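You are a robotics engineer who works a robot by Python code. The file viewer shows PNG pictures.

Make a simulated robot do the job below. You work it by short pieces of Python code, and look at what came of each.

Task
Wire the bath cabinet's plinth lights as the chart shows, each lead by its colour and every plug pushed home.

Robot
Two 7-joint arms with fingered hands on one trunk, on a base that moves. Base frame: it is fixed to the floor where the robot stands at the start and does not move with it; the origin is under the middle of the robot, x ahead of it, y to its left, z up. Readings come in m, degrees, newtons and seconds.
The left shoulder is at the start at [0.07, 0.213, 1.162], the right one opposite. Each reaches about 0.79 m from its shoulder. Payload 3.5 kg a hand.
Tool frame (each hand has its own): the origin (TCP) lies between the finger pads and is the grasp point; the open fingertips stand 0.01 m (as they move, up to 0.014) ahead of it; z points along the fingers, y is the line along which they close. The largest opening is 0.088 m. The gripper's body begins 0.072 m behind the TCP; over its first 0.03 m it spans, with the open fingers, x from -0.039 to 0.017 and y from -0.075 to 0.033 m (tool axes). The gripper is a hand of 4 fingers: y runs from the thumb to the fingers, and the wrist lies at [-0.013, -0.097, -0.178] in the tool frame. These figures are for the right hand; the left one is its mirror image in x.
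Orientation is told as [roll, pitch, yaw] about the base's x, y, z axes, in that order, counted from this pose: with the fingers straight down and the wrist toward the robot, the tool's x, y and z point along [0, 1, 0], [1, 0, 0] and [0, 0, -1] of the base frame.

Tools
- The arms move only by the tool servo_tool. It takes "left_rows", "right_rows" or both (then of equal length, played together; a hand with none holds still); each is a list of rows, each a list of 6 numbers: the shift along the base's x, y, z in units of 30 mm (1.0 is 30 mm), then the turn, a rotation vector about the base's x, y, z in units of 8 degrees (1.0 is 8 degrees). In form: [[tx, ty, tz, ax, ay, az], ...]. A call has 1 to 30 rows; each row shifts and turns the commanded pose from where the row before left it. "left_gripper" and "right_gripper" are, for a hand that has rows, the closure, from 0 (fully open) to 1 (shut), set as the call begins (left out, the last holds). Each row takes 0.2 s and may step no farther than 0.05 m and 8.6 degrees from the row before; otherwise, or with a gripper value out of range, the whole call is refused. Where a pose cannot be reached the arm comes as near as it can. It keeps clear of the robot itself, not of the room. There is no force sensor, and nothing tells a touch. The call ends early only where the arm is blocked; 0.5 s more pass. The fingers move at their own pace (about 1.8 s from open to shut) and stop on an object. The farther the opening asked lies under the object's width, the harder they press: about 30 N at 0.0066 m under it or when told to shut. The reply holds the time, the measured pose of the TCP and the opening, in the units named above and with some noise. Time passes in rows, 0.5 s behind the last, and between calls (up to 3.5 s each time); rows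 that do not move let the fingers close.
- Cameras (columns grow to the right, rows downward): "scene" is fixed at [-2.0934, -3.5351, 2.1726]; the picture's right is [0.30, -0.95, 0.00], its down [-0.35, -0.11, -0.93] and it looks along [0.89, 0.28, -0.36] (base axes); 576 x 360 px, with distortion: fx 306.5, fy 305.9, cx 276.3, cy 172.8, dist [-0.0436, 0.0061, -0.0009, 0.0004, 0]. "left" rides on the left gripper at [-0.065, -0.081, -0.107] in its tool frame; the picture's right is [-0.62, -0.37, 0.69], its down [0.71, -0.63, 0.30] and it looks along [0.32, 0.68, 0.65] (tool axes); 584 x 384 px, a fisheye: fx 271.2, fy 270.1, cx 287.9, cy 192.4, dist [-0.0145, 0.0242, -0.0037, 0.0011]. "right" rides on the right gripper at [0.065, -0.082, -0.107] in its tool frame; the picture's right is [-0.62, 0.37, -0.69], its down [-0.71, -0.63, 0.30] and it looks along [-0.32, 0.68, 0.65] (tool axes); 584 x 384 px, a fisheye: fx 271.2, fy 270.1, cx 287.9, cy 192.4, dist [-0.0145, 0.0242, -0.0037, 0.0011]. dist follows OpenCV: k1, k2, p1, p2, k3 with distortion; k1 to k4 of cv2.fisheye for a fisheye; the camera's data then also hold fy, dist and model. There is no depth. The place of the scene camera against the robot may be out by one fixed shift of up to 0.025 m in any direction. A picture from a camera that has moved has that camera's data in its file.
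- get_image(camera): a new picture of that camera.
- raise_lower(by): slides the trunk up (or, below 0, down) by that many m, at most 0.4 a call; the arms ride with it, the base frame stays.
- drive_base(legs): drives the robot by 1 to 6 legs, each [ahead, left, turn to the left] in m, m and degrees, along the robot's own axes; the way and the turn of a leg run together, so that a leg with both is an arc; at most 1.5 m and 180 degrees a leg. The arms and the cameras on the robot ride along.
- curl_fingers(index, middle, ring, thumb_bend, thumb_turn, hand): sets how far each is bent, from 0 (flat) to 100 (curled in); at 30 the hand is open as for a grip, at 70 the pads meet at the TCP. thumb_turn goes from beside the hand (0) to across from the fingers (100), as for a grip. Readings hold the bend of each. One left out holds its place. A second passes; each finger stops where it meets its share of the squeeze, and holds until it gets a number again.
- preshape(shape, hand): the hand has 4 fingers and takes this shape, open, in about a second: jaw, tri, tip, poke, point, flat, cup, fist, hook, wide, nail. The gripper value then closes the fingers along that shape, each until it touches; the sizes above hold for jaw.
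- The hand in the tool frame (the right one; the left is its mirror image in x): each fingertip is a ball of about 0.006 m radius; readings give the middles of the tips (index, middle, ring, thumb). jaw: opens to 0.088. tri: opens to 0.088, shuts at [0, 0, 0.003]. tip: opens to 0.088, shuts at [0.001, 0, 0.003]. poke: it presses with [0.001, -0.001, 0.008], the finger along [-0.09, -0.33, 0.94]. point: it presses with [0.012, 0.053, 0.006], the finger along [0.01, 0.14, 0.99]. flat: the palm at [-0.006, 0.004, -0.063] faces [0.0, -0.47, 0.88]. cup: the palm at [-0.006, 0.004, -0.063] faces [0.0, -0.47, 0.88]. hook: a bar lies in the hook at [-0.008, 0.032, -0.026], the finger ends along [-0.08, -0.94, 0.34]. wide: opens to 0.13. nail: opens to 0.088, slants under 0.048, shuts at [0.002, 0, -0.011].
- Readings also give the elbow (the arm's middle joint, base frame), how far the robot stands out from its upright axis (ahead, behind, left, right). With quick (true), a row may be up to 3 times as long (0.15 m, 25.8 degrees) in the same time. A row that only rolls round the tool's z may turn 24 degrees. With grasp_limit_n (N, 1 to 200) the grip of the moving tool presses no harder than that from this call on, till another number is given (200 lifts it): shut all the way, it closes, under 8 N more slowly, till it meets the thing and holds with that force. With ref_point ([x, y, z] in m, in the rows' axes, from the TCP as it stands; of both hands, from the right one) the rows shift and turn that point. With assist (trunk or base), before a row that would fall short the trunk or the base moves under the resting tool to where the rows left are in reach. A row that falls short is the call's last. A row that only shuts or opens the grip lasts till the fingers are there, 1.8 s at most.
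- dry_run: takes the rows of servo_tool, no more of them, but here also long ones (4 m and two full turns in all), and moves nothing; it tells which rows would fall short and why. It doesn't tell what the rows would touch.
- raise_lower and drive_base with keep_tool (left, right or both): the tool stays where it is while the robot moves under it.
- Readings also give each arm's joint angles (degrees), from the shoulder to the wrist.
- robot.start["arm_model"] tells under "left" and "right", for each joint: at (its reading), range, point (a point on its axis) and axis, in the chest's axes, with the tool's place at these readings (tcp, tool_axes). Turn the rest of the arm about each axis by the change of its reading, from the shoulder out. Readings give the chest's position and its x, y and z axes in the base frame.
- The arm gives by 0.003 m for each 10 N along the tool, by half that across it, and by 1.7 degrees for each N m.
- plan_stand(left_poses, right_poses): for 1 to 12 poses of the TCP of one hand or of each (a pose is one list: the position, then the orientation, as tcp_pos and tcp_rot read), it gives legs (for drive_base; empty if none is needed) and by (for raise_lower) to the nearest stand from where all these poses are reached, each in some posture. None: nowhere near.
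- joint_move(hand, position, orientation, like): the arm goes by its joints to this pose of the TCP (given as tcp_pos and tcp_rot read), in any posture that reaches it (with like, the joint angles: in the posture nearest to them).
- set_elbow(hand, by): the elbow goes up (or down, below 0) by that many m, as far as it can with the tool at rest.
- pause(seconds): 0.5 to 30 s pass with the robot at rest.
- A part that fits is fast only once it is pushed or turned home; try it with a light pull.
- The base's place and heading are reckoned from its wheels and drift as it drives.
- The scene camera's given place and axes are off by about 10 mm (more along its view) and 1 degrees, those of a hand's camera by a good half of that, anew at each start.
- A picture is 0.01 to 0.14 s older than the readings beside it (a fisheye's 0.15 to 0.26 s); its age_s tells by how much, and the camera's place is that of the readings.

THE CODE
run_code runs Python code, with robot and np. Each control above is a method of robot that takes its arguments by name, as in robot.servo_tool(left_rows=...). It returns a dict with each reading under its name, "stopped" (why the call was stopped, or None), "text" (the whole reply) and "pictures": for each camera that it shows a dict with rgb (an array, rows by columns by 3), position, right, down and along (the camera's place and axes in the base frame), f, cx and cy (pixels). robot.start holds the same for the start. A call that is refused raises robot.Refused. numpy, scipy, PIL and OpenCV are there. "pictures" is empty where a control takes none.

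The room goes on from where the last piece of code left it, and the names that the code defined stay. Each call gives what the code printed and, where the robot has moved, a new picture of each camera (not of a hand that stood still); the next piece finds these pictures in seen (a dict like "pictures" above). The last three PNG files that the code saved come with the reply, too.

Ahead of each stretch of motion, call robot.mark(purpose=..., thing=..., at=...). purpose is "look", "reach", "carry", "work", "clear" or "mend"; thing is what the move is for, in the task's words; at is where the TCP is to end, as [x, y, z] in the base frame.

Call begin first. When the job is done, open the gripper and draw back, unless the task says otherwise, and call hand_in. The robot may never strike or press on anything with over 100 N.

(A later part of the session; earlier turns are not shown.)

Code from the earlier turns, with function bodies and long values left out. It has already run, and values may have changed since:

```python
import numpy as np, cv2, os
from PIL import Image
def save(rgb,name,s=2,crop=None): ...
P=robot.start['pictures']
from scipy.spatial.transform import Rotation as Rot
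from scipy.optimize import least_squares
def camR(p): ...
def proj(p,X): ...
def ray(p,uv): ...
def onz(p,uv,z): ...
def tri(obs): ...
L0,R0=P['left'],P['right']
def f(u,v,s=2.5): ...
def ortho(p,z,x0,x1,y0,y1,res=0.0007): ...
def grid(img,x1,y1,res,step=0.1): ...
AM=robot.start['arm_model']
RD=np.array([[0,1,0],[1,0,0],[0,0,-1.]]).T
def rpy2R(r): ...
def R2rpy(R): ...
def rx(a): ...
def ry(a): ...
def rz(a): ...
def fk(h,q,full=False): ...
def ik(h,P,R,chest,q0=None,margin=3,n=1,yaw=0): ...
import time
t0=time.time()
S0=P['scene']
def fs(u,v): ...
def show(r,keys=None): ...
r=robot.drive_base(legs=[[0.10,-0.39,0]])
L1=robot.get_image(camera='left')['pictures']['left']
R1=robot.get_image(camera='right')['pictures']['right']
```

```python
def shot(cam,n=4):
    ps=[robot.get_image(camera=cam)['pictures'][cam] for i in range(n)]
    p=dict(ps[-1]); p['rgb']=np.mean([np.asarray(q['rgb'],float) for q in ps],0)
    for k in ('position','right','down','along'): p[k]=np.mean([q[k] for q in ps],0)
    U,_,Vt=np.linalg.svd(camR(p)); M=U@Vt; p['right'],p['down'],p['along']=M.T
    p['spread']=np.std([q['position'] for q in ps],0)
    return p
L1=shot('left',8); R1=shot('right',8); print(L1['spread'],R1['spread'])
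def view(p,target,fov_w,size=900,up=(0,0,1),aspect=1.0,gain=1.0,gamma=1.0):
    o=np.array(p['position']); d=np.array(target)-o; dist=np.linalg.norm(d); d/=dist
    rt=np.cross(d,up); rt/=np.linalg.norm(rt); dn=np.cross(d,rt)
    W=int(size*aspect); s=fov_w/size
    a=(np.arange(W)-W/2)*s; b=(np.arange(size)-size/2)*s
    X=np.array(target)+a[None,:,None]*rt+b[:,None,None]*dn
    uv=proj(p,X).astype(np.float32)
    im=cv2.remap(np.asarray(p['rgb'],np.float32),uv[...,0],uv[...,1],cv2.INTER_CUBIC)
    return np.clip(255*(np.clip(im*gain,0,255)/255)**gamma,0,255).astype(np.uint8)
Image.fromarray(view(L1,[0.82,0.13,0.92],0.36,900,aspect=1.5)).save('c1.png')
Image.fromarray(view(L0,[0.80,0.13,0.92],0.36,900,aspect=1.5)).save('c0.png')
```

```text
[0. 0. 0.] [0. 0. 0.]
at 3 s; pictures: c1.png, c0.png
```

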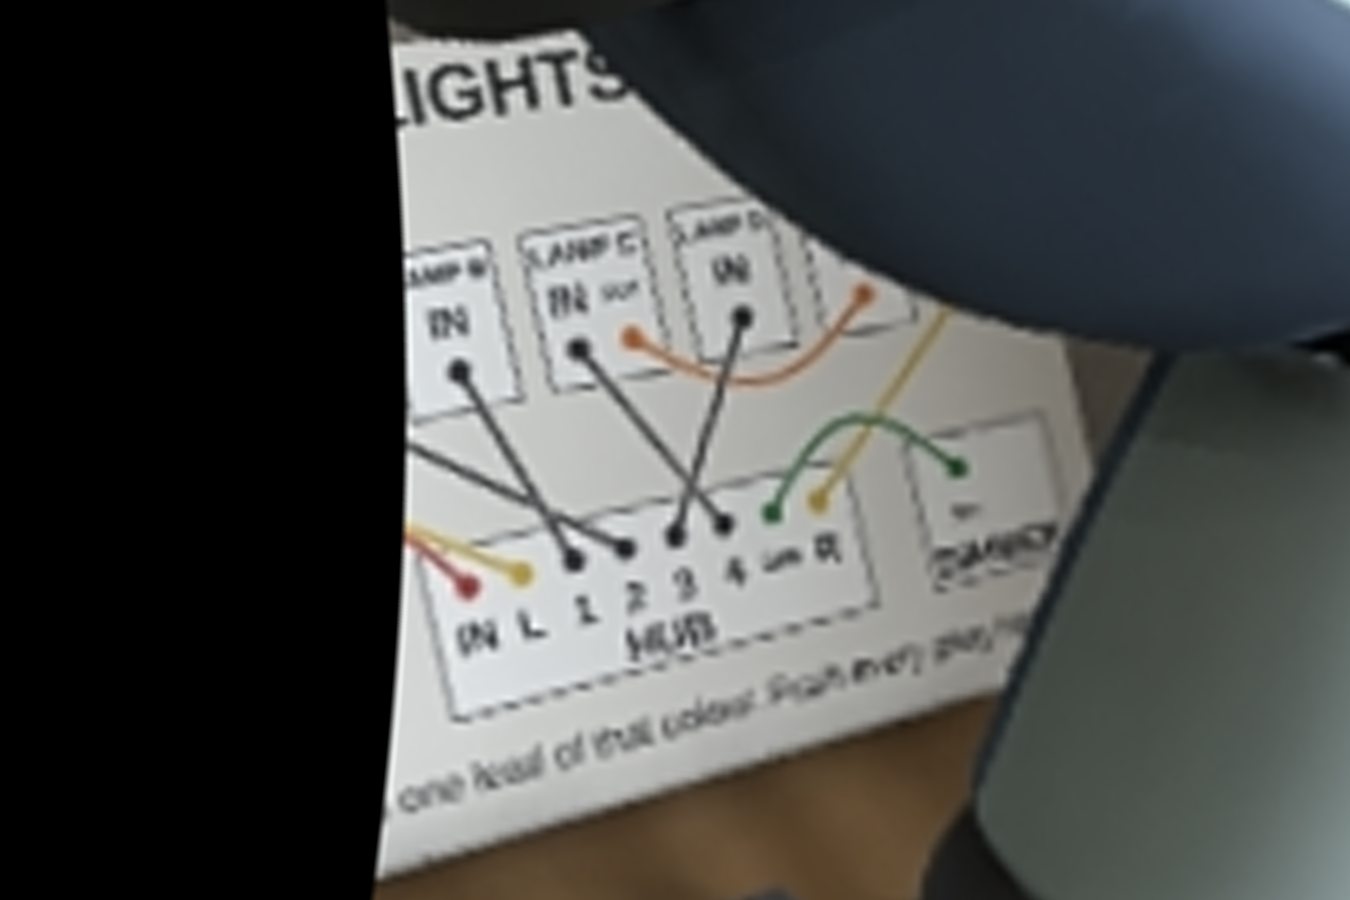

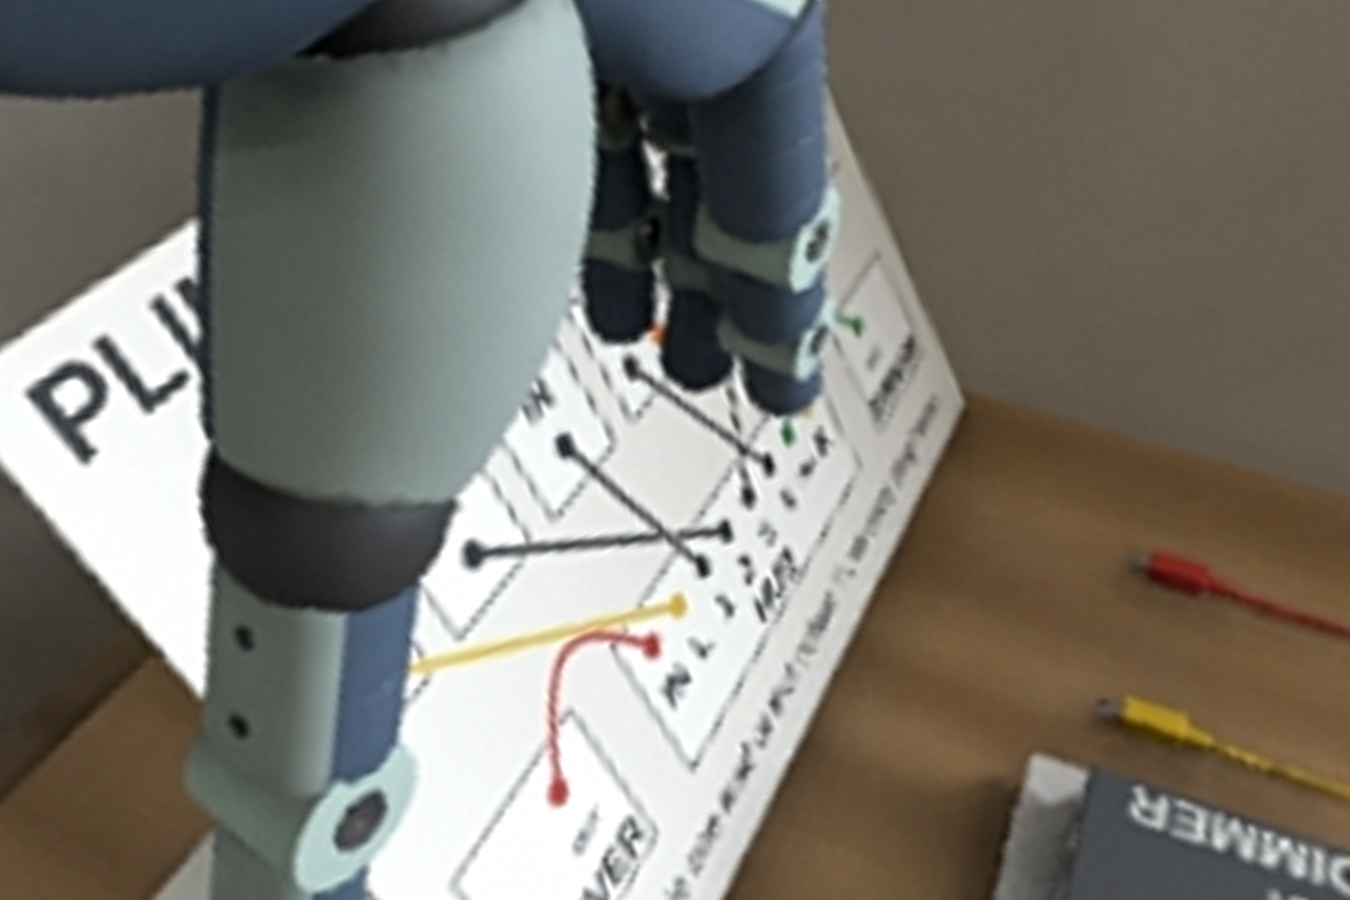

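```python
def camintool(p,r,h):
    R=rpy2R(r[h+'_tcp_rot']); return R.T@(p['position']-np.array(r[h+'_tcp_pos'])), R.T@camR(p)
for p,rr,h in ((L0,robot.start,'left'),(L1,r,'left'),(R0,robot.start,'right'),(R1,r,'right')):
    a,b=camintool(p,rr,h); print(h,a,b.T.ravel())
g=robot.get_image(camera='left'); print(g.keys()); print(g['text'])
print(np.abs(np.asarray(g['pictures']['left']['rgb'],float)-L1['rgb']).mean())
from scipy.interpolate import CubicSpline, PchipInterpolator
from scipy.spatial.transform import Slerp
ST=dict(r)
def upd(r):
    for k,v in r.items():
        if k not in('pictures',): ST[k]=v
    return r
def pose(h): return np.array(ST[h+'_tcp_pos'],float), rpy2R(ST[h+'_tcp_rot'])
def path(P0,R0_,wps,v=0.035,w=7.0,n=None,ease=True):
    Ps=[np.array(P0,float)]+[np.array(a,float) for a,b in wps]; Rs=[R0_]+[b for a,b in wps]
    d=[max(np.linalg.norm(Ps[i+1]-Ps[i])/v,np.degrees(Rot.from_matrix(Rs[i+1]@Rs[i].T).magnitude())/w,1e-3) for i in range(len(wps))]
    s=np.r_[0,np.cumsum(d)]; pi=PchipInterpolator(s,np.array(Ps)); sl=Slerp(s,Rot.from_matrix(np.array(Rs)))
    if n is None: n=int(np.ceil(s[-1]+(1.5 if ease and s[-1]>2 else 0)))
    n=max(n,1); wt=np.ones(n)
    if ease and n>=4: wt[0]=wt[-1]=0.45; wt[1]=wt[-2]=0.85
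    t=np.r_[0,np.cumsum(wt)]/wt.sum()*s[-1]; t[-1]=s[-1]; t=np.clip(t,0,s[-1])
    PP=pi(t); RR=sl(t)
    return [list(map(float,np.r_[(PP[i+1]-PP[i])/0.03,np.degrees((RR[i+1]*RR[i].inv()).as_rotvec())/8])) for i in range(n)]
def pickR(h,az,al,pitch=0):
    # pin points along azimuth az (deg), pin toward the index side for al>0
    if h=='right': return rz(az-90)@ry(pitch)@rx(al)@RD
    return rz(az+90)@ry(pitch)@rx(-al)@RD
def insR(h,yaw,al):
    return rz(yaw)@rx((al-90) if h=='right' else (90-al))@RD
Pp,Rp=pose('right')
rows=path(Pp,Rp,[([0.53,-0.45,1.0],pickR('right',90,15)),([0.54,-0.178,0.90],pickR('right',90,36)),([0.54,-0.178,0.83],pickR('right',90,36))])
print(len(rows)); print(robot.dry_run(right_rows=rows)['text'])
for yaw in (0,25,50):
    rows=path(Pp,Rp,[([0.54,-0.178,0.83],pickR('right',90,36)),([0.762,-0.443,0.878],insR('right',yaw,36))],v=0.045,w=8)
    print(yaw,len(rows),robot.dry_run(right_rows=rows)['text'])
```

```text
left [-0.066  -0.0824 -0.1081] [-0.6204 -0.3673  0.6929  0.7137 -0.6307  0.3045  0.3252  0.6835  0.6535]
left [-0.0669 -0.0817 -0.1076] [-0.6202 -0.3661  0.6937  0.7138 -0.6301  0.3056  0.3252  0.6848  0.6522]
right [ 0.0643 -0.0831 -0.1085] [-0.6209  0.3703 -0.691  -0.7146 -0.63    0.3043 -0.3227  0.6827  0.6557]
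right [ 0.066  -0.0804 -0.1066] [-0.6209  0.3693 -0.6914 -0.7141 -0.6302  0.3047 -0.3232  0.6829  0.6551]
dict_keys(['stopped', 'text', 'taken', 'pictures'])
taken
3.260794954575723
23
right hand would fall short: row 7 (row 7: the arm would meet the robot's body; short by 0.023 m and 1.0 degrees; another posture of the arm reaches the last pose; with assist the robot looks for a place from which the rows are in reach)
right fingertips at the last pose, as now bent (base frame): [[0.588, -0.17, 0.833], [0.589, -0.181, 0.824], [0.589, -0.194, 0.818], [0.489, -0.175, 0.831]]
0 28 right hand would fall short: row 3, 4, 5, 6, 7, 8, 9, 10, 11, 12, 13, 14, 15, 16, 17, 18, 19, 20, 21, 22, 23, 24, 25, 26, 27, 28 (row 3: joint 4 at its end (1 is at the shoulder); short by 0.035 m and 1.0 degrees; no clear posture reaches the last pose from here; it does with the base 0.1 m ahead and 0.0 to the left; it does with the tool turned by [21.0, -12.0, 17.0] degrees about the base axes; with assist the robot looks for a place from which the rows are in reach)
right fingertips at the last pose, as now bent (base frame): [[0.81, -0.439, 0.874], [0.811, -0.448, 0.885], [0.811, -0.454, 0.898], [0.711, -0.441, 0.879]]
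25 29 right hand would fall short: row 3, 4, 5, 6, 7, 8, 9, 10, 11, 12, 13, 14, 15, 16, 17, 18, 19, 20, 21, 22, 23, 24, 25, 26, 27, 28, 29 (row 3: joint 4 at its end (1 is at the shoulder); short by 0.029 m and 1.0 degrees; another posture of the arm reaches the last pose; with assist the robot looks for a place from which the rows are in reach)
right fingertips at the last pose, as now bent (base frame): [[0.804, -0.418, 0.874], [0.809, -0.426, 0.885], [0.811, -0.431, 0.898], [0.715, -0.462, 0.879]]
50 30 right hand would fall short: row 3, 4, 5, 6, 7, 8, 9, 10, 11, 12, 13, 14, 15, 16, 17, 18, 19, 20, 21, 22, 23, 24, 25, 26, 27, 28, 29, 30 (row 3: joint 4 at its end (1 is at the shoulder); short by 0.023 m and 1.0 degrees; another posture of the arm reaches the last pose; with assist the robot looks for a place from which the rows are in reach)
right fingertips at the last pose, as now bent (base frame): [[0.791, -0.402, 0.875], [0.798, -0.407, 0.885], [0.803, -0.411, 0.898], [0.729, -0.479, 0.879]]
at 3 s; pictures: scene
```

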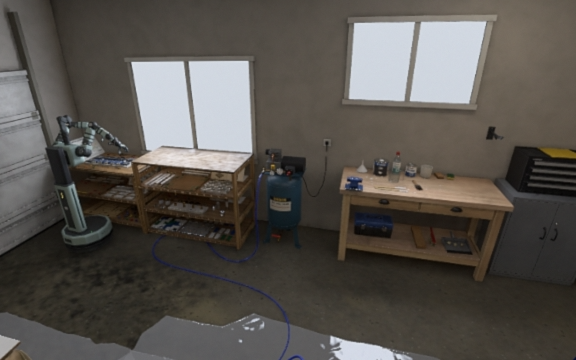

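```python
def postures(h,P,R,chest,yaw=0,n=25,margin=2):
    m=AM[h]; rg=np.array(m['range']); rng=np.random.default_rng(1); out=[]
    for k in range(n):
        q0=rg[:,0]+(rg[:,1]-rg[:,0])*rng.random(7)
        e,q=ik(h,P,R,np.array(chest),q0=q0,margin=margin,yaw=yaw)
        if e<1:
            p,r_,pts,_=fk(h,q,True); out.append((q,rz(yaw)@pts[3]+chest))
    out.sort(key=lambda a:a[1][2]); return out
def pp(h,P,R,chest,yaw=0,n=25):
    o=postures(h,P,R,chest,yaw,n)
    if not o: print('   none'); return
    for i in sorted(set(np.linspace(0,len(o)-1,5).astype(int))): print('  ',np.round(o[i][0]),np.round(o[i][1],2))
ch=np.array([0.0996,-0.3897,1.1624])
print('pick'); pp('right',[0.54,-0.178,0.83],pickR('right',90,36),ch)
for yaw in (0,25,50,90):
    print('ins',yaw); pp('right',[0.762,-0.443,0.878],insR('right',yaw,36),ch+[0.05,0,0])
print(ST['right_joint angles'],ST['right_elbow'])
```

```text
pick
   [ 37.  -1. 111.  89.   9.  61. -79.] [ 0.35 -0.57  0.93]
   [ 49.   1. 100.  89.  21.  59. -54.] [ 0.39 -0.58  0.97]
   [ 69.  -1.  81.  88.  30.  51. -20.] [ 0.44 -0.57  1.06]
   [ 89. -11.  59.  88.  30.  42.  10.] [ 0.45 -0.52  1.14]
   [100. -21.  46.  88.  25.  36.  29.] [ 0.43 -0.48  1.19]
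ins 0
   [ 60. -20. 100.  27. -50.  87. 170.] [ 0.45 -0.47  1.03]
   [  65.  -10.  106.   44.   23.   96. -126.] [ 0.48 -0.52  1.05]
   [  66.  -11.  107.   42.   29.   95. -120.] [ 0.48 -0.52  1.06]
   [ 74. -21. 101.  21.  54.  81. -95.] [ 0.47 -0.47  1.1 ]
   [ 74. -21. 101.  21.  54.  81. -95.] [ 0.47 -0.47  1.1 ]
ins 25
   [ 54.  -0.  98.  67. -61.  80. 148.] [ 0.46 -0.57  0.99]
   [  63.    9.  100.   76.   18.   87. -138.] [ 0.48 -0.62  1.03]
   [  66.    6.  101.   73.   41.   85. -117.] [ 0.49 -0.61  1.05]
   [ 77.  -1.  88.  63.  70.  72. -80.] [ 0.5  -0.57  1.1 ]
   [ 99. -21.  37.  65.  66.  27. -40.] [ 0.49 -0.48  1.18]
ins 50
   [ 45.  18. 113.  92. -18.  65. 163.] [ 0.43 -0.67  0.97]
   [  68.   23.   90.   92.   16.   65. -143.] [ 0.48 -0.69  1.06]
   [  79.   20.   78.   91.   28.   62. -121.] [ 0.5  -0.68  1.1 ]
   [ 96.   9.  55.  90.  38.  53. -87.] [ 0.51 -0.63  1.18]
   [114. -21.  18.  91.  31.  37. -43.] [ 0.48 -0.49  1.25]
ins 90
   [ 38.  25. 143.  90.  39.  26. 164.] [ 0.4  -0.71  0.96]
   [ 43.  30. 134.  91.  34.  23. 170.] [ 0.41 -0.73  0.98]
   [ 43.  30. 134.  91.  34.  23. 170.] [ 0.41 -0.73  0.98]
   [  85.   35.   66.   93.    1.   15. -155.] [ 0.47 -0.75  1.13]
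   [ 103.   21.   31.   92.  -20.   18. -133.] [ 0.5  -0.69  1.2 ]
[149.9, -3.3, -72.7, 125.0, -64.2, -10.0, -30.4] [0.3181, -0.6127, 1.4152]
at 3 s; pictures: none, as the robot has not moved
```

```python
robot.mark(purpose='reach',thing='yellow lead, left plug',at=[0.54,-0.178,0.83])
r=upd(robot.preshape(shape='tip',hand='right')); show(r,['stopped','right_'])
Pm=[0.56,-0.46,0.96]; Rm=pickR('right',90,30)
pp('right',Pm,Rm,ch)
```

```text
stopped None
right_tcp_pos [0.4719, -0.806, 1.0749]
right_tcp_rot [0.1, 0.1, -0.8]
right_width 0.0861
right_shape tip
right_bend [31.0, 90.0, 92.0, 33.0, 97.0]
right_fingertips [[0.0002, 0.0482, 0.0022], [-0.0076, -0.0036, -0.035], [-0.0216, -0.0063, -0.0421], [0.0001, -0.0503, 0.001]]
right_joint angles [149.9, -3.4, -72.7, 125.0, -64.2, -10.0, -30.4]
right_elbow [0.3181, -0.6127, 1.4152]
   [ 66.  46. 122. 127.  72.  33. -17.] [ 0.37 -0.8   1.09]
   [ 83.  50. 100. 128.  59.  30. -14.] [ 0.38 -0.81  1.14]
   [ -59.  138. -130.  129.   28.   26.   -6.] [ 0.38 -0.78  1.27]
   [138.  21.  20. 129.  -0.  25.   3.] [ 0.37 -0.7   1.35]
   [141.  11.  12. 129. -11.  25.   6.] [ 0.37 -0.65  1.37]
at 4 s; pictures: scene
```

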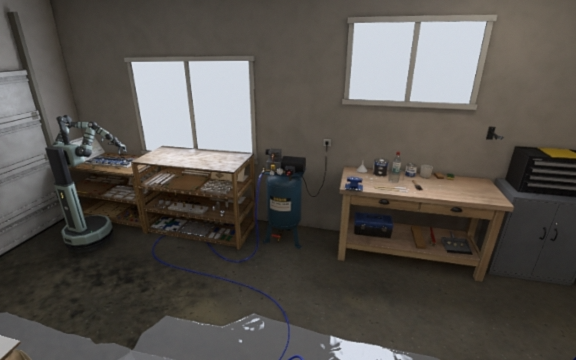

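```python
def dry(h,rows):
    t=robot.dry_run(**{h+'_rows':rows})['text']; return t.split('\n')[0]
Pp,Rp=pose('right')
for via in ([0.58,-0.62,0.98],[0.62,-0.62,1.0]):
  for mid in ([0.58,-0.44,0.94],[0.6,-0.40,0.96]):
    rows=path(Pp,Rp,[(via,pickR('right',90,12)),(mid,pickR('right',90,28)),([0.54,-0.178,0.88],pickR('right',90,36)),([0.54,-0.178,0.83],pickR('right',90,36))],v=0.04)
    print(via,mid,len(rows),dry('right',rows))
```

```text
[0.58, -0.62, 0.98] [0.58, -0.44, 0.94] 21 every row is in reach
[0.58, -0.62, 0.98] [0.6, -0.4, 0.96] 21 every row is in reach
[0.62, -0.62, 1.0] [0.58, -0.44, 0.94] 21 every row is in reach
[0.62, -0.62, 1.0] [0.6, -0.4, 0.96] 21 every row is in reach
at 4 s; pictures: scene
```

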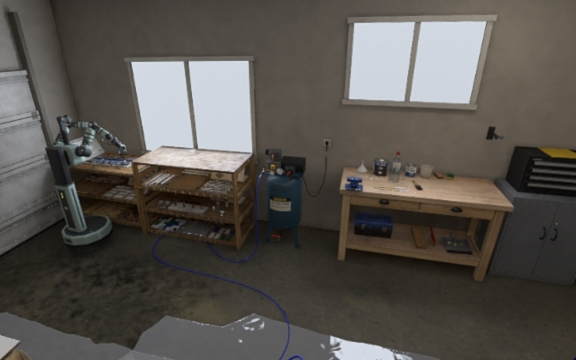

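```python
CMD={}
def cmdpose(h):
    return CMD[h] if h in CMD else pose(h)
LOG=[]
def go(h,wps,g=None,v=0.038,w=7.0,n=None,ease=True,check=True,quiet=False,**kw):
    P0,R0_=cmdpose(h); rows=path(P0,R0_,wps,v,w,n,ease)
    assert len(rows)<=30,len(rows)
    if check:
        t=dry(h,rows)
        if 'every row' not in t: print('NOT MOVED:',t); return None
    a={h+'_rows':rows}
    if g is not None: a[h+'_gripper']=g
    r=upd(robot.servo_tool(**a,**kw))
    CMD[h]=(np.array(wps[-1][0],float),wps[-1][1])
    P1,R1_=pose(h)
    if r['stopped']: CMD.pop(h)
    if not quiet or r['stopped']:
        print(h,len(rows),'rows; stopped',r['stopped'],'pos',P1,'err mm',np.round((P1-wps[-1][0])*1000,1),'rot err',np.round(np.degrees(Rot.from_matrix(R1_@wps[-1][1].T).as_rotvec()),1),'w',r[h+'_width'],'q',r[h+'_joint angles'],'chest z',r['chest position'][2])
    return r
r=go('right',[([0.58,-0.62,0.99],pickR('right',90,12)),([0.60,-0.46,0.96],pickR('right',90,28))],g=0.7)
show(r,['right_'])
L2=shot('left'); R2=shot('right'); T2=dict(ST)
save(L2['rgb'],'l.png',2.5); save(R2['rgb'],'r.png',2.5)
```

```text
right 12 rows; stopped None pos [ 0.6002 -0.4593  0.9618] err mm [0.2 0.7 1.8] rot err [0.1 0.3 0.2] w 0.0273 q [141.4, -8.7, -1.3, 119.4, -27.0, 19.6, 16.5] chest z 1.1609
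right_tcp_pos [0.6002, -0.4593, 0.9618]
right_tcp_rot [28.1, 0.3, 0.2]
right_width 0.0273
right_shape tip
right_bend [58.0, 93.0, 95.0, 58.0, 100.0]
right_fingertips [[-0.0002, 0.0187, 0.0027], [-0.007, -0.0032, -0.0397], [-0.0205, -0.0061, -0.0468], [0.0009, -0.0198, 0.0034]]
right_joint angles [141.4, -8.7, -1.3, 119.4, -27.0, 19.6, 16.5]
right_elbow [0.3667, -0.5587, 1.3716]
at 7 s; pictures: scene, right, l.png, r.png
```

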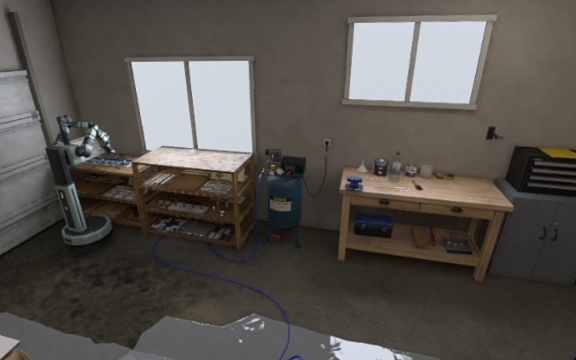

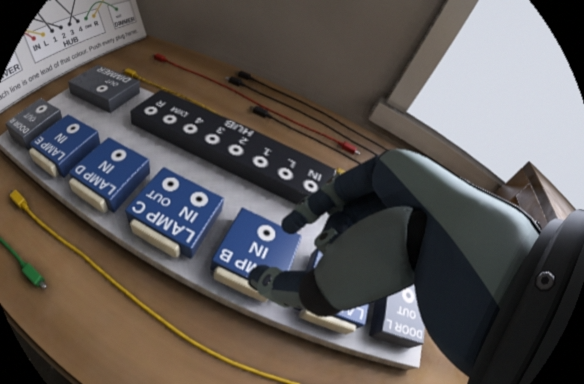

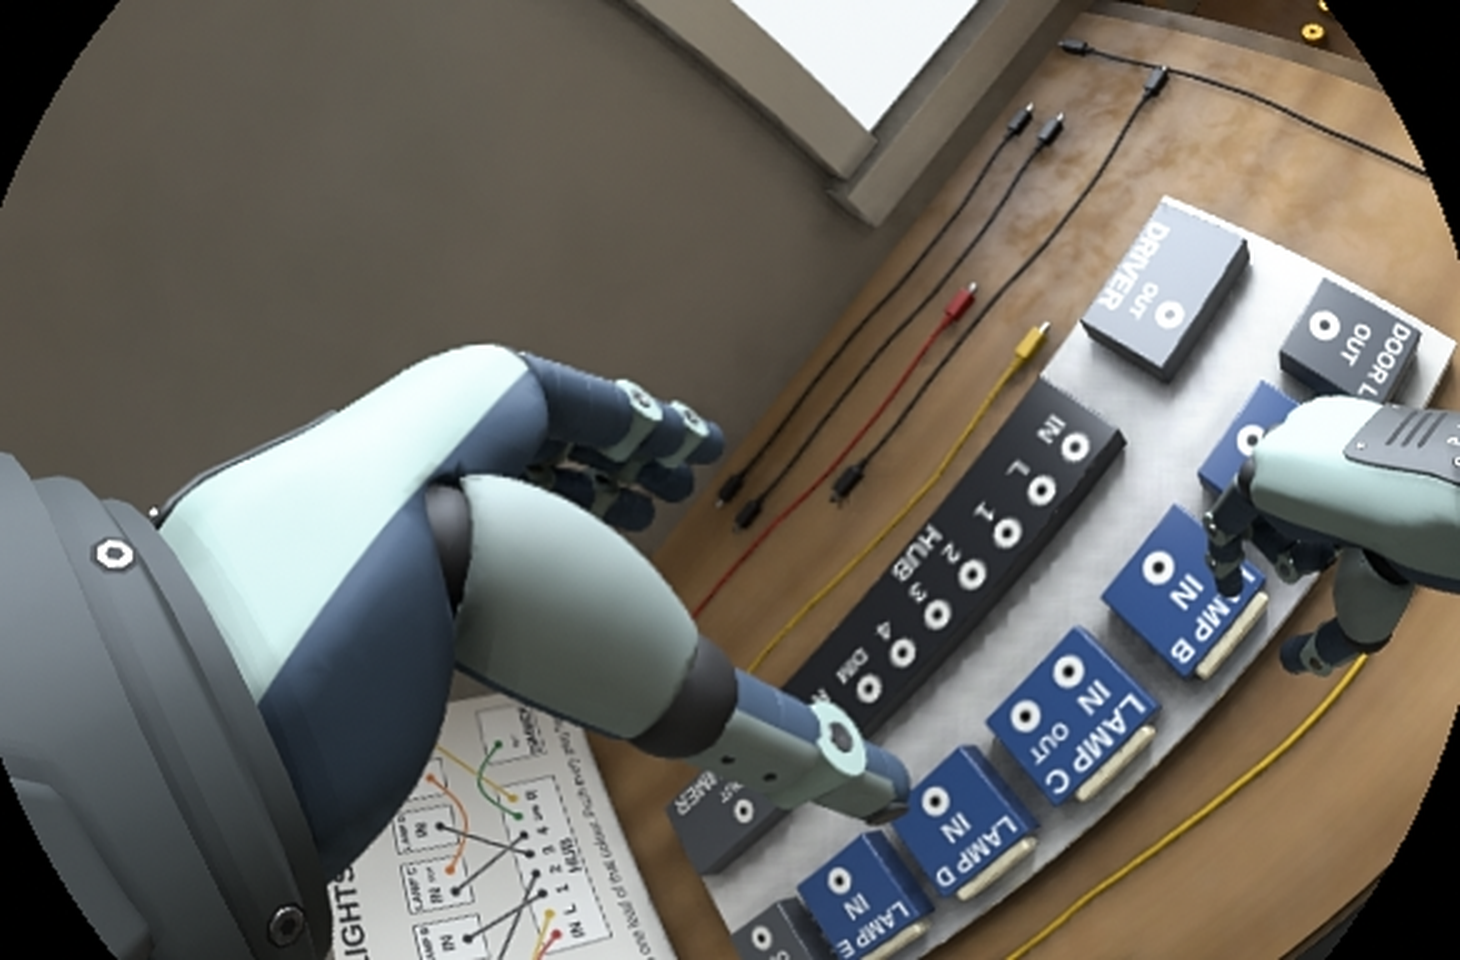

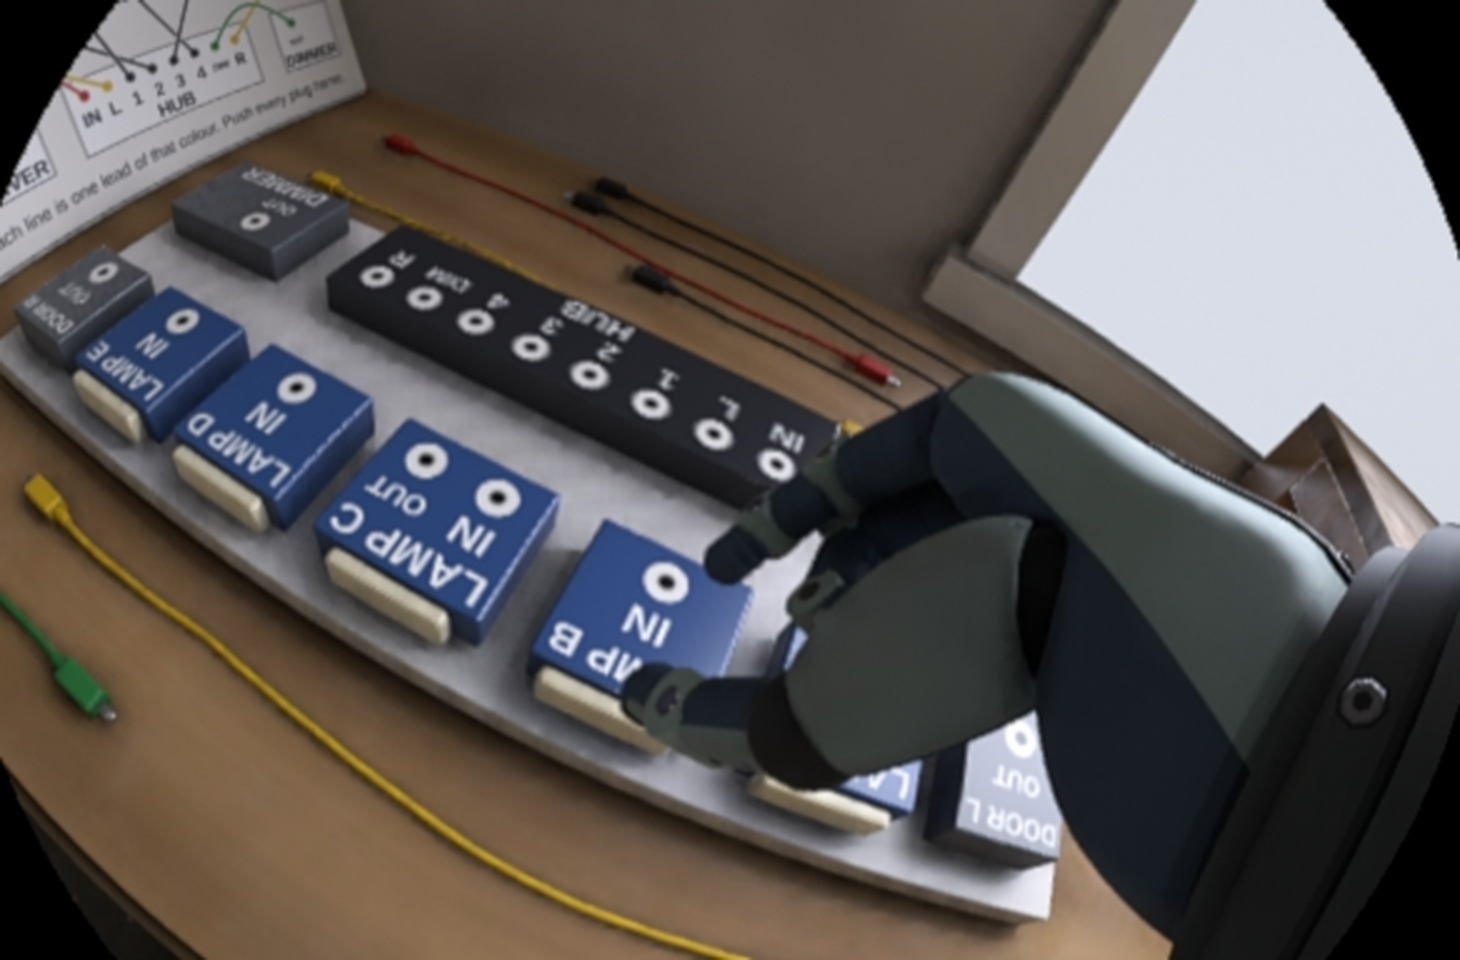

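```python
SK0={'DOORR':(0.642,-0.0965),'E':(0.649,-0.181),'D':(0.657,-0.269),'COUT':(0.663,-0.347),'CIN':(0.666,-0.382),'B':(0.672,-0.458),'A':(0.680,-0.546),'DOORL':(0.687,-0.631),'DIMMER':(0.737,-0.134),'R':(0.7436,-0.2385),'DIM':(0.7475,-0.2726),'4':(0.750,-0.307),'3':(0.753,-0.341),'2':(0.756,-0.375),'1':(0.759,-0.409),'L':(0.762,-0.443),'IN':(0.765,-0.477),'DRIVER':(0.773,-0.58)}
SK={k:np.array([*v,0.86]) for k,v in SK0.items()}
def patch(p,C,half=0.02,res=0.00025):
    n=int(round(half/res)); a=np.arange(-n,n+1)*res
    X=np.stack(np.broadcast_arrays(C[0]-a[:,None],C[1]-a[None,:],C[2]),-1)
    uv=proj(p,X).astype(np.float32)
    return cv2.remap(np.asarray(p['rgb'],np.float32),uv[...,0],uv[...,1],cv2.INTER_CUBIC)
def ringT(res=0.00025,ro=0.0088,ri=0.0032,half=0.0105):
    n=int(round(half/res)); a=np.arange(-n,n+1)*res; rr=np.hypot(a[:,None],a[None,:])
    return cv2.GaussianBlur(((rr<ro)&(rr>ri)).astype(np.float32),(0,0),2.5)
RT=ringT()
def findsock(p,C,half=0.021):
    uv=proj(p,C)
    if not(8<uv[0]<576 and 8<uv[1]<376): return None,0,None
    res=0.00025; im=patch(p,C,half).min(-1); m=cv2.matchTemplate(im,RT,cv2.TM_CCOEFF_NORMED)
    i,j=np.unravel_index(np.argmax(m),m.shape)
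    if i in(0,m.shape[0]-1) or j in (0,m.shape[1]-1): return None,0,None
    di=0.5*(m[i-1,j]-m[i+1,j])/(m[i-1,j]-2*m[i,j]+m[i+1,j]); dj=0.5*(m[i,j-1]-m[i,j+1])/(m[i,j-1]-2*m[i,j]+m[i,j+1])
    c=(m.shape[0]-1)/2; X=np.array([C[0]-(i+di-c)*res,C[1]-(j+dj-c)*res,C[2]])
    return proj(p,X),float(m[i,j]),X
VIEWS=[]
def addview(p,cam,stand,pc=None,thr=0.8,verbose=True):
    obs={}
    for k,C in SK.items():
        uv,s,X=findsock(p if pc is None else pc,C)
        if s>thr: obs[k]=uv
    VIEWS.append(dict(p={a:b for a,b in p.items() if a!='rgb'},cam=cam,stand=stand,obs=obs))
    if verbose: print(cam,len(obs),list(obs))
for p,c,s in ((L0,'left',0),(R0,'right',0),(L2,'left',1),(R1,'right',1),(R2,'right',1)): addview(p,c,s)
tiles=[cv2.resize(np.clip(patch(p,SK[k],0.016),0,255).astype(np.uint8),None,fx=2,fy=2) for p,k in ((R2,'B'),(R2,'CIN'),(R2,'L'),(L2,'B'),(L2,'L'))]
Image.fromarray(np.hstack(tiles)).save('t.png')
```

```text
left 8 ['DOORR', 'E', 'D', 'COUT', 'CIN', 'DIMMER', 'R', 'DIM']
right 15 ['DOORR', 'E', 'D', 'COUT', 'CIN', 'B', 'DIMMER', 'R', 'DIM', '4', '3', '2', '1', 'L', 'IN']
left 16 ['DOORR', 'E', 'D', 'COUT', 'CIN', 'B', 'DOORL', 'DIMMER', 'DIM', '4', '3', '2', '1', 'L', 'IN', 'DRIVER']
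right 5 ['B', 'A', 'DOORL', 'IN', 'DRIVER']
right 2 ['DOORR', 'DIMMER']
at 7 s; pictures: t.png
```

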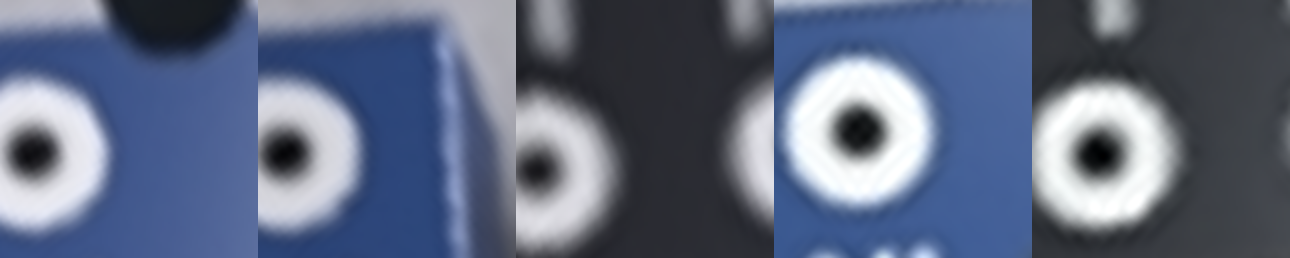

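```python
RT=ringT(ro=0.0093,ri=0.0032,half=0.0115)
CAL={'left':np.zeros(6),'right':np.zeros(6)}   # cam-frame shift (m), rotvec (rad)
STAND={0:np.zeros(3),1:np.array([0,0.008,0.])}  # board->odometry: shift x,y, turn about board centre
BC=np.array([0.7,-0.36,0])
SKB={k:v.copy() for k,v in SK.items()}
def b2w(X,s,T=None):
    T=STAND[s] if T is None else T
    return (np.asarray(X)-BC)@rz(np.degrees(T[2])).T+BC+np.array([T[0],T[1],0])
def w2b(X,s):
    T=STAND[s]; return (np.asarray(X)-BC-np.array([T[0],T[1],0]))@rz(np.degrees(T[2]))+BC
def corr(p,cam,c=None,e=None):
    c=CAL[cam] if c is None else c
    q=dict(p); R=camR(p); o=p['position']+R@c[:3]; R=R@Rot.from_rotvec(c[3:]).as_matrix()
    if e is not None: o=o+e[:3]; R=Rot.from_rotvec(e[3:]).as_matrix()@R
    q['position']=o; q['right'],q['down'],q['along']=R.T; return q
def addview(p,cam,stand,thr=0.82,half=0.022,skip=(),shift=(0,0,0)):
    obs={}; pc=corr(p,cam)
    for k,C in SKB.items():
        if k in skip: continue
        Cw=b2w(C,stand)+shift; d=pc['position']-Cw
        if d[2]/np.linalg.norm(d)<0.2: continue
        uv,s,X=findsock(pc,Cw,half)
        if s>thr: obs[k]=uv
    VIEWS.append(dict(p={a:b for a,b in p.items() if a!='rgb'},cam=cam,stand=stand,obs=obs,e=np.zeros(6)))
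    print(cam,len(obs),list(obs)); return VIEWS[-1]
from scipy.sparse import lil_matrix
def bundle(verbose=True):
    ks=list(SKB); ss=[s for s in STAND if s!=0]; V=[v for v in VIEWS if v['obs']]
    x0=np.r_[np.array([SKB[k] for k in ks]).ravel(),CAL['left'],CAL['right'],np.array([STAND[s] for s in ss]).ravel(),np.array([v['e'] for v in V]).ravel()]
    nk=len(ks)*3
    def un(x):
        return x[:nk].reshape(-1,3),{'left':x[nk:nk+6],'right':x[nk+6:nk+12]},{0:np.zeros(3),**{s:x[nk+12+3*i:nk+15+3*i] for i,s in enumerate(ss)}},x[nk+12+3*len(ss):].reshape(-1,6)
    idx=[[ks.index(k) for k in v['obs']] for v in V]; uvs=[np.array(list(v['obs'].values())) for v in V]
    def res(x):
        S,C,T,E=un(x); out=[]
        for v,e,ii,uv in zip(V,E,idx,uvs):
            out.append(((proj(corr(v['p'],v['cam'],C[v['cam']],e),b2w(S[ii],0,T[v['stand']]))-uv)/0.2).ravel())
        out.append((E/np.array([.0008]*3+[.002]*3)).ravel())
        for c in C.values(): out.append(c/np.array([.004]*3+[.008]*3))
        out.append((S[:,2]-S[:,2].mean())/0.0003)
        return np.concatenate(out)
    s=least_squares(res,x0,x_scale=0.001,loss='soft_l1',f_scale=2,max_nfev=30)
    S,C,T,E=un(s.x)
    for k,a in zip(ks,S): SKB[k]=a.copy()
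    CAL.update({k:a.copy() for k,a in C.items()}); STAND.update({k:a.copy() for k,a in T.items()})
    for v,e in zip(V,E): v['e']=e.copy()
    if verbose:
        for k in CAL: print(k,np.round(CAL[k][:3]*1000,1),np.round(np.degrees(CAL[k][3:]),2))
        print({k:np.round(a*[1000,1000,57.3],1).tolist() for k,a in STAND.items()},'z',S[:,2].mean().round(4))
        for v,ii,uv in list(zip(V,idx,uvs))[-8:]:
            d=proj(corr(v['p'],v['cam'],e=v['e']),b2w(S[ii],v['stand']))-uv
            print(' ',v['cam'],v['stand'],len(ii),'rms',np.sqrt((d**2).mean()).round(2),'max',np.abs(d).max().round(2),np.round(v['e'][:3]*1000,1),np.round(np.degrees(v['e'][3:]),2))
VIEWS=[]
for p,c,s in ((L0,'left',0),(R0,'right',0),(L2,'left',1),(R1,'right',1),(R2,'right',1)): addview(p,c,s)
bundle()
for k in SKB: print(k,SKB[k],b2w(SKB[k],1))
```

```text
left 8 ['DOORR', 'E', 'D', 'COUT', 'CIN', 'DIMMER', 'R', 'DIM']
right 15 ['DOORR', 'E', 'D', 'COUT', 'CIN', 'B', 'DIMMER', 'R', 'DIM', '4', '3', '2', '1', 'L', 'IN']
left 16 ['DOORR', 'E', 'D', 'COUT', 'CIN', 'B', 'DOORL', 'DIMMER', 'DIM', '4', '3', '2', '1', 'L', 'IN', 'DRIVER']
right 5 ['B', 'A', 'DOORL', 'IN', 'DRIVER']
right 15 ['DOORR', 'E', 'D', 'COUT', 'CIN', 'B', 'DIMMER', 'R', 'DIM', '4', '3', '2', '1', 'L', 'IN']
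left [-4.   2.3 -1.8] [-0.14 -0.2   0.4 ]
right [3.1 1.3 1.3] [ 0.54 -0.52 -0.05]
{0: [0.0, 0.0, 0.0], 1: [-1.1, 8.8, -0.0]} z 0.8597
  left 0 8 rms 0.03 max 0.06 [-0.   0.1 -0.2] [ 0.03  0.03 -0.03]
  right 0 15 rms 0.05 max 0.14 [ 0.  -0.1 -0.2] [-0.01 -0.01  0.03]
  left 1 16 rms 0.03 max 0.07 [-0.   0.1  0.3] [-0.01 -0.02  0.03]
  right 1 5 rms 0.05 max 0.13 [-0.3  0.2  0.1] [0.01 0.01 0.06]
  right 1 15 rms 0.03 max 0.07 [ 0.3 -0.3 -0.1] [ 0.02  0.03 -0.05]
DOORR [ 0.6424 -0.091   0.8596] [ 0.6415 -0.0821  0.8596]
E [ 0.6493 -0.1757  0.8597] [ 0.6484 -0.1669  0.8597]
D [ 0.6567 -0.2655  0.8597] [ 0.6557 -0.2567  0.8597]
COUT [ 0.663  -0.3423  0.8597] [ 0.662  -0.3335  0.8597]
CIN [ 0.666  -0.3782  0.8596] [ 0.6649 -0.3694  0.8596]
B [ 0.6723 -0.4551  0.8597] [ 0.6712 -0.4463  0.8597]
A [ 0.6798 -0.5448  0.8597] [ 0.6786 -0.5361  0.8597]
DOORL [ 0.6866 -0.6295  0.8596] [ 0.6854 -0.6207  0.8596]
DIMMER [ 0.735  -0.1284  0.8596] [ 0.7341 -0.1196  0.8596]
R [ 0.7435 -0.2342  0.8597] [ 0.7426 -0.2255  0.8597]
DIM [ 0.7463 -0.2682  0.8597] [ 0.7453 -0.2594  0.8597]
4 [ 0.7491 -0.302   0.8597] [ 0.7481 -0.2933  0.8597]
3 [ 0.752  -0.3359  0.8596] [ 0.7509 -0.3272  0.8596]
2 [ 0.7547 -0.3699  0.8597] [ 0.7537 -0.3612  0.8597]
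1 [ 0.7575 -0.4038  0.8597] [ 0.7565 -0.3951  0.8597]
L [ 0.7603 -0.4378  0.8597] [ 0.7592 -0.4291  0.8597]
IN [ 0.763  -0.4718  0.8597] [ 0.7618 -0.4631  0.8597]
DRIVER [ 0.7716 -0.5772  0.8596] [ 0.7704 -0.5685  0.8596]
at 7 s; pictures: none, as the robot has not moved
```

```python
CUR=1
def pc(v,rgb=None):
    q=corr(v['p'],v['cam'],e=v['e'])
    if rgb is not None: q['rgb']=rgb
    return q
def look(cam,n=4,**kw):
    p=shot(cam,n); v=addview(p,cam,CUR,**kw); v['rgb']=p['rgb'].astype(np.float32); v['st']=dict(ST); return v
def cv_(v): return pc(v,v['rgb'])
for v,p in zip(VIEWS,(L0,R0,L2,R1,R2)): v['rgb']=np.asarray(p['rgb'],np.float32)
print(onz(cv_(VIEWS[4]),f(45,497),0.824))
r=go('right',[([0.565,-0.30,0.92],pickR('right',90,33)),([0.540,-0.172,0.875],pickR('right',90,36))])
v3=look('right'); bundle()
save(v3['rgb'],'r.png',2.5)
```

```text
[ 0.5397 -0.1669  0.824 ]
right 10 rows; stopped None pos [ 0.5389 -0.1703  0.877 ] err mm [-1.1  1.7  2. ] rot err [-0.1 -0.2  0.1] w 0.0273 q [103.1, -16.7, 57.6, 92.2, 34.9, 35.6, 26.0] chest z 1.1594
right 7 ['DOORR', 'E', 'DIMMER', 'R', 'DIM', '4', '3']
left [-3.4  2.4 -1.6] [-0.23 -0.21  0.34]
right [3.4 1.8 1.9] [ 0.57 -0.61 -0.14]
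{0: [0.0, 0.0, 0.0], 1: [-1.8, 8.8, -0.0]} z 0.8588
  left 0 8 rms 0.03 max 0.06 [-0.   0.1 -0.2] [ 0.03  0.03 -0.04]
  right 0 15 rms 0.05 max 0.15 [ 0.  -0.1 -0.1] [-0.01 -0.03  0.02]
  left 1 16 rms 0.03 max 0.08 [-0.   0.   0.3] [-0.   -0.02  0.04]
  right 1 5 rms 0.05 max 0.12 [-0.2  0.2  0.1] [ 0.01 -0.01  0.06]
  right 1 15 rms 0.03 max 0.08 [-0.1 -0.3 -0.1] [ 0.03  0.06 -0.05]
  right 1 7 rms 0.03 max 0.06 [0.4 0.1 0. ] [-0.01 -0.01  0.03]
at 9 s; pictures: scene, right, r.png
```

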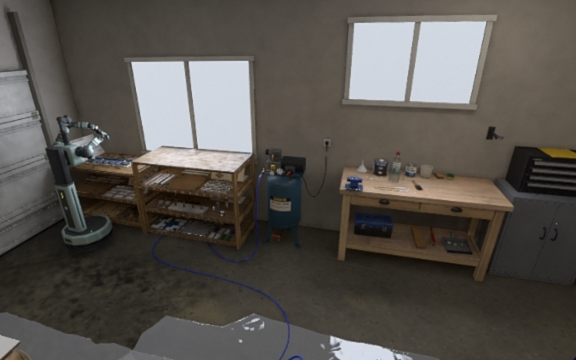

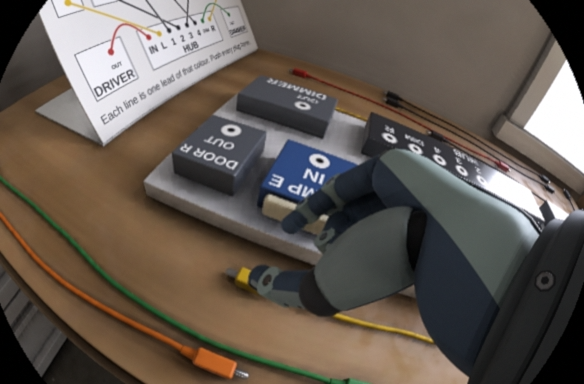

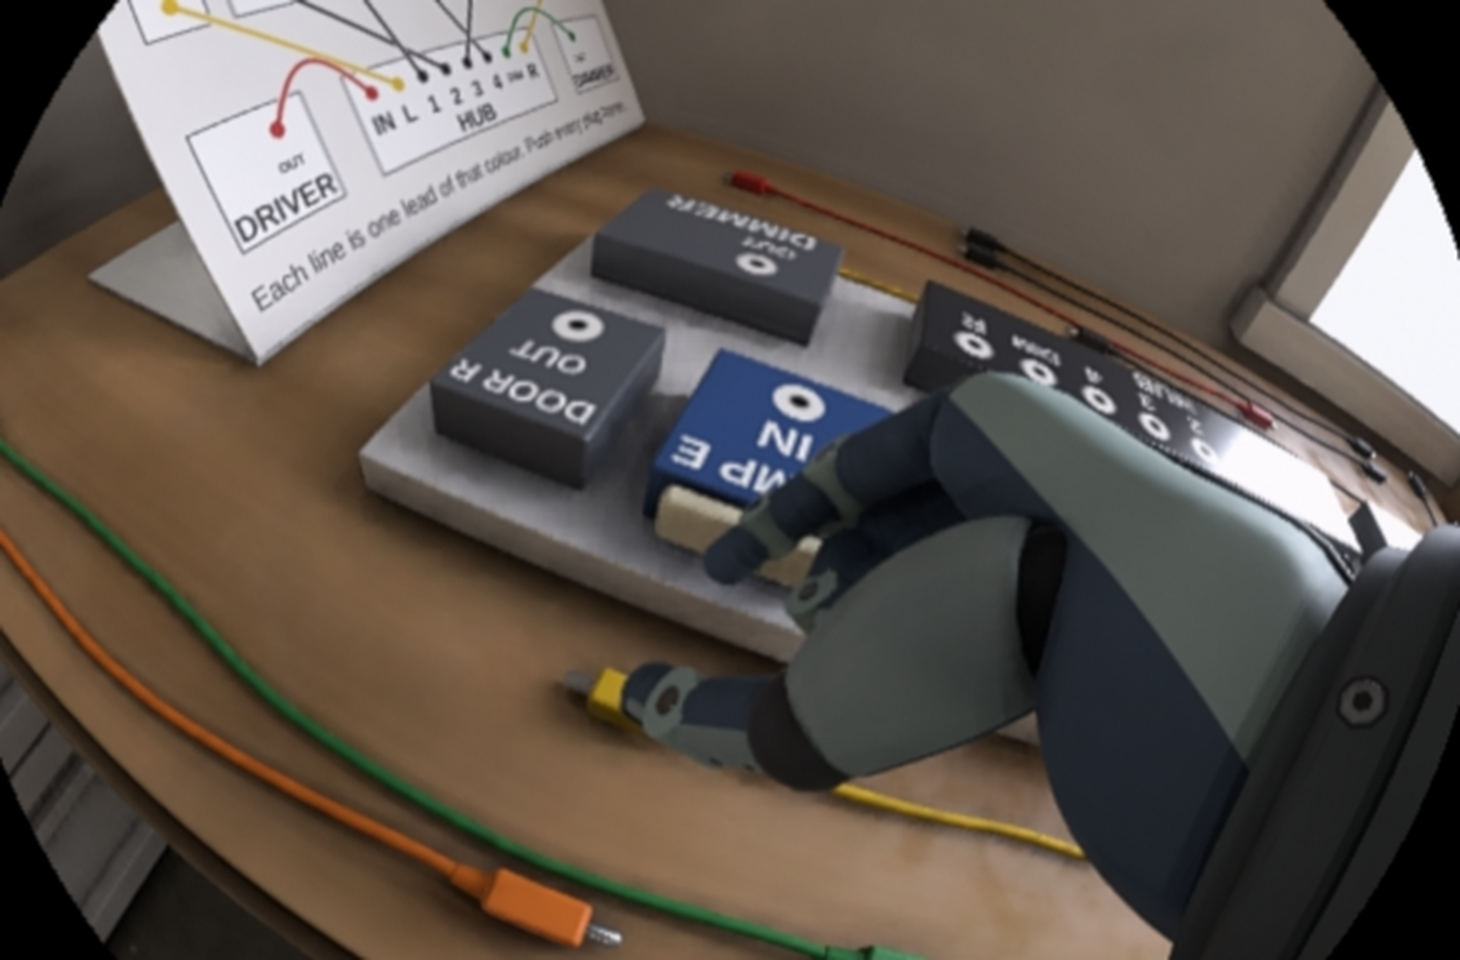

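```python
def cw(v):
    # calibrated camera of view v, expressed in the frame of the current stand
    q=cv_(v); a=np.degrees(STAND[CUR][2]-STAND[v['stand']][2])
    q['position']=b2w(w2b(q['position'],v['stand']),CUR)
    for k in('right','down','along'): q[k]=rz(a)@q[k]
    return q
def zoom(q,C,halfpx=30,s=10,segs=None,pts=None,gain=1.0,gamma=1.0):
    uv=proj(q,C) if len(C)==3 else np.array(C); u0,v0=int(round(uv[0]-halfpx)),int(round(uv[1]-halfpx))
    n=2*halfpx*s; a=(np.arange(n)+.5)/s-.5
    im=cv2.remap(np.asarray(q['rgb'],np.float32),np.float32(u0+a[None,:]+0*a[:,None]),np.float32(v0+a[:,None]+0*a[None,:]),cv2.INTER_CUBIC)
    im=np.ascontiguousarray(np.clip(255*(np.clip(im*gain,0,255)/255)**gamma,0,255).astype(np.uint8))
    tp=lambda X: tuple(int(round(c*16)) for c in ((proj(q,X)-[u0,v0]+.5)*s-.5))
    for sg in (segs or []): cv2.line(im,tp(sg[0]),tp(sg[1]),sg[2] if len(sg)>2 else (0,255,255),1,cv2.LINE_AA,4)
    for X in (pts or []): cv2.circle(im,tp(X),48,(255,0,255),1,cv2.LINE_AA,4)
    for k in range(0,2*halfpx):
        if (u0+k)%10==0: cv2.putText(im,str(u0+k),(int((k+.5)*s)-12,22),0,0.4,(255,255,255),1); cv2.line(im,(int((k+.5)*s),0),(int((k+.5)*s),8),(255,255,255),1)
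        if (v0+k)%10==0: cv2.putText(im,str(v0+k),(10,int((k+.5)*s)+4),0,0.4,(255,255,255),1); cv2.line(im,(0,int((k+.5)*s)),(8,int((k+.5)*s)),(255,255,255),1)
    return im
def sheet(ims,name,cols=3):
    h=max(i.shape[0] for i in ims); w=max(i.shape[1] for i in ims); rows=(len(ims)+cols-1)//cols
    S=np.zeros((rows*h,min(cols,len(ims))*w,3),np.uint8)
    for k,i in enumerate(ims): S[k//cols*h:k//cols*h+i.shape[0],k%cols*w:k%cols*w+i.shape[1]]=i
    Image.fromarray(S).save(name)
O=[0.474,-0.167,0.824]; Y=[0.539,-0.165,0.824]
sheet([zoom(cw(VIEWS[5]),O,42,6,gain=1.3),zoom(cw(VIEWS[0]),O,21,12),zoom(cw(VIEWS[1]),O,21,12,gain=1.3),zoom(cw(VIEWS[5]),Y,42,6,gain=1.3),zoom(cw(VIEWS[0]),Y,21,12),zoom(cw(VIEWS[1]),Y,21,12,gain=1.3)],'t.png')
```

```text
at 9 s; pictures: t.png
```

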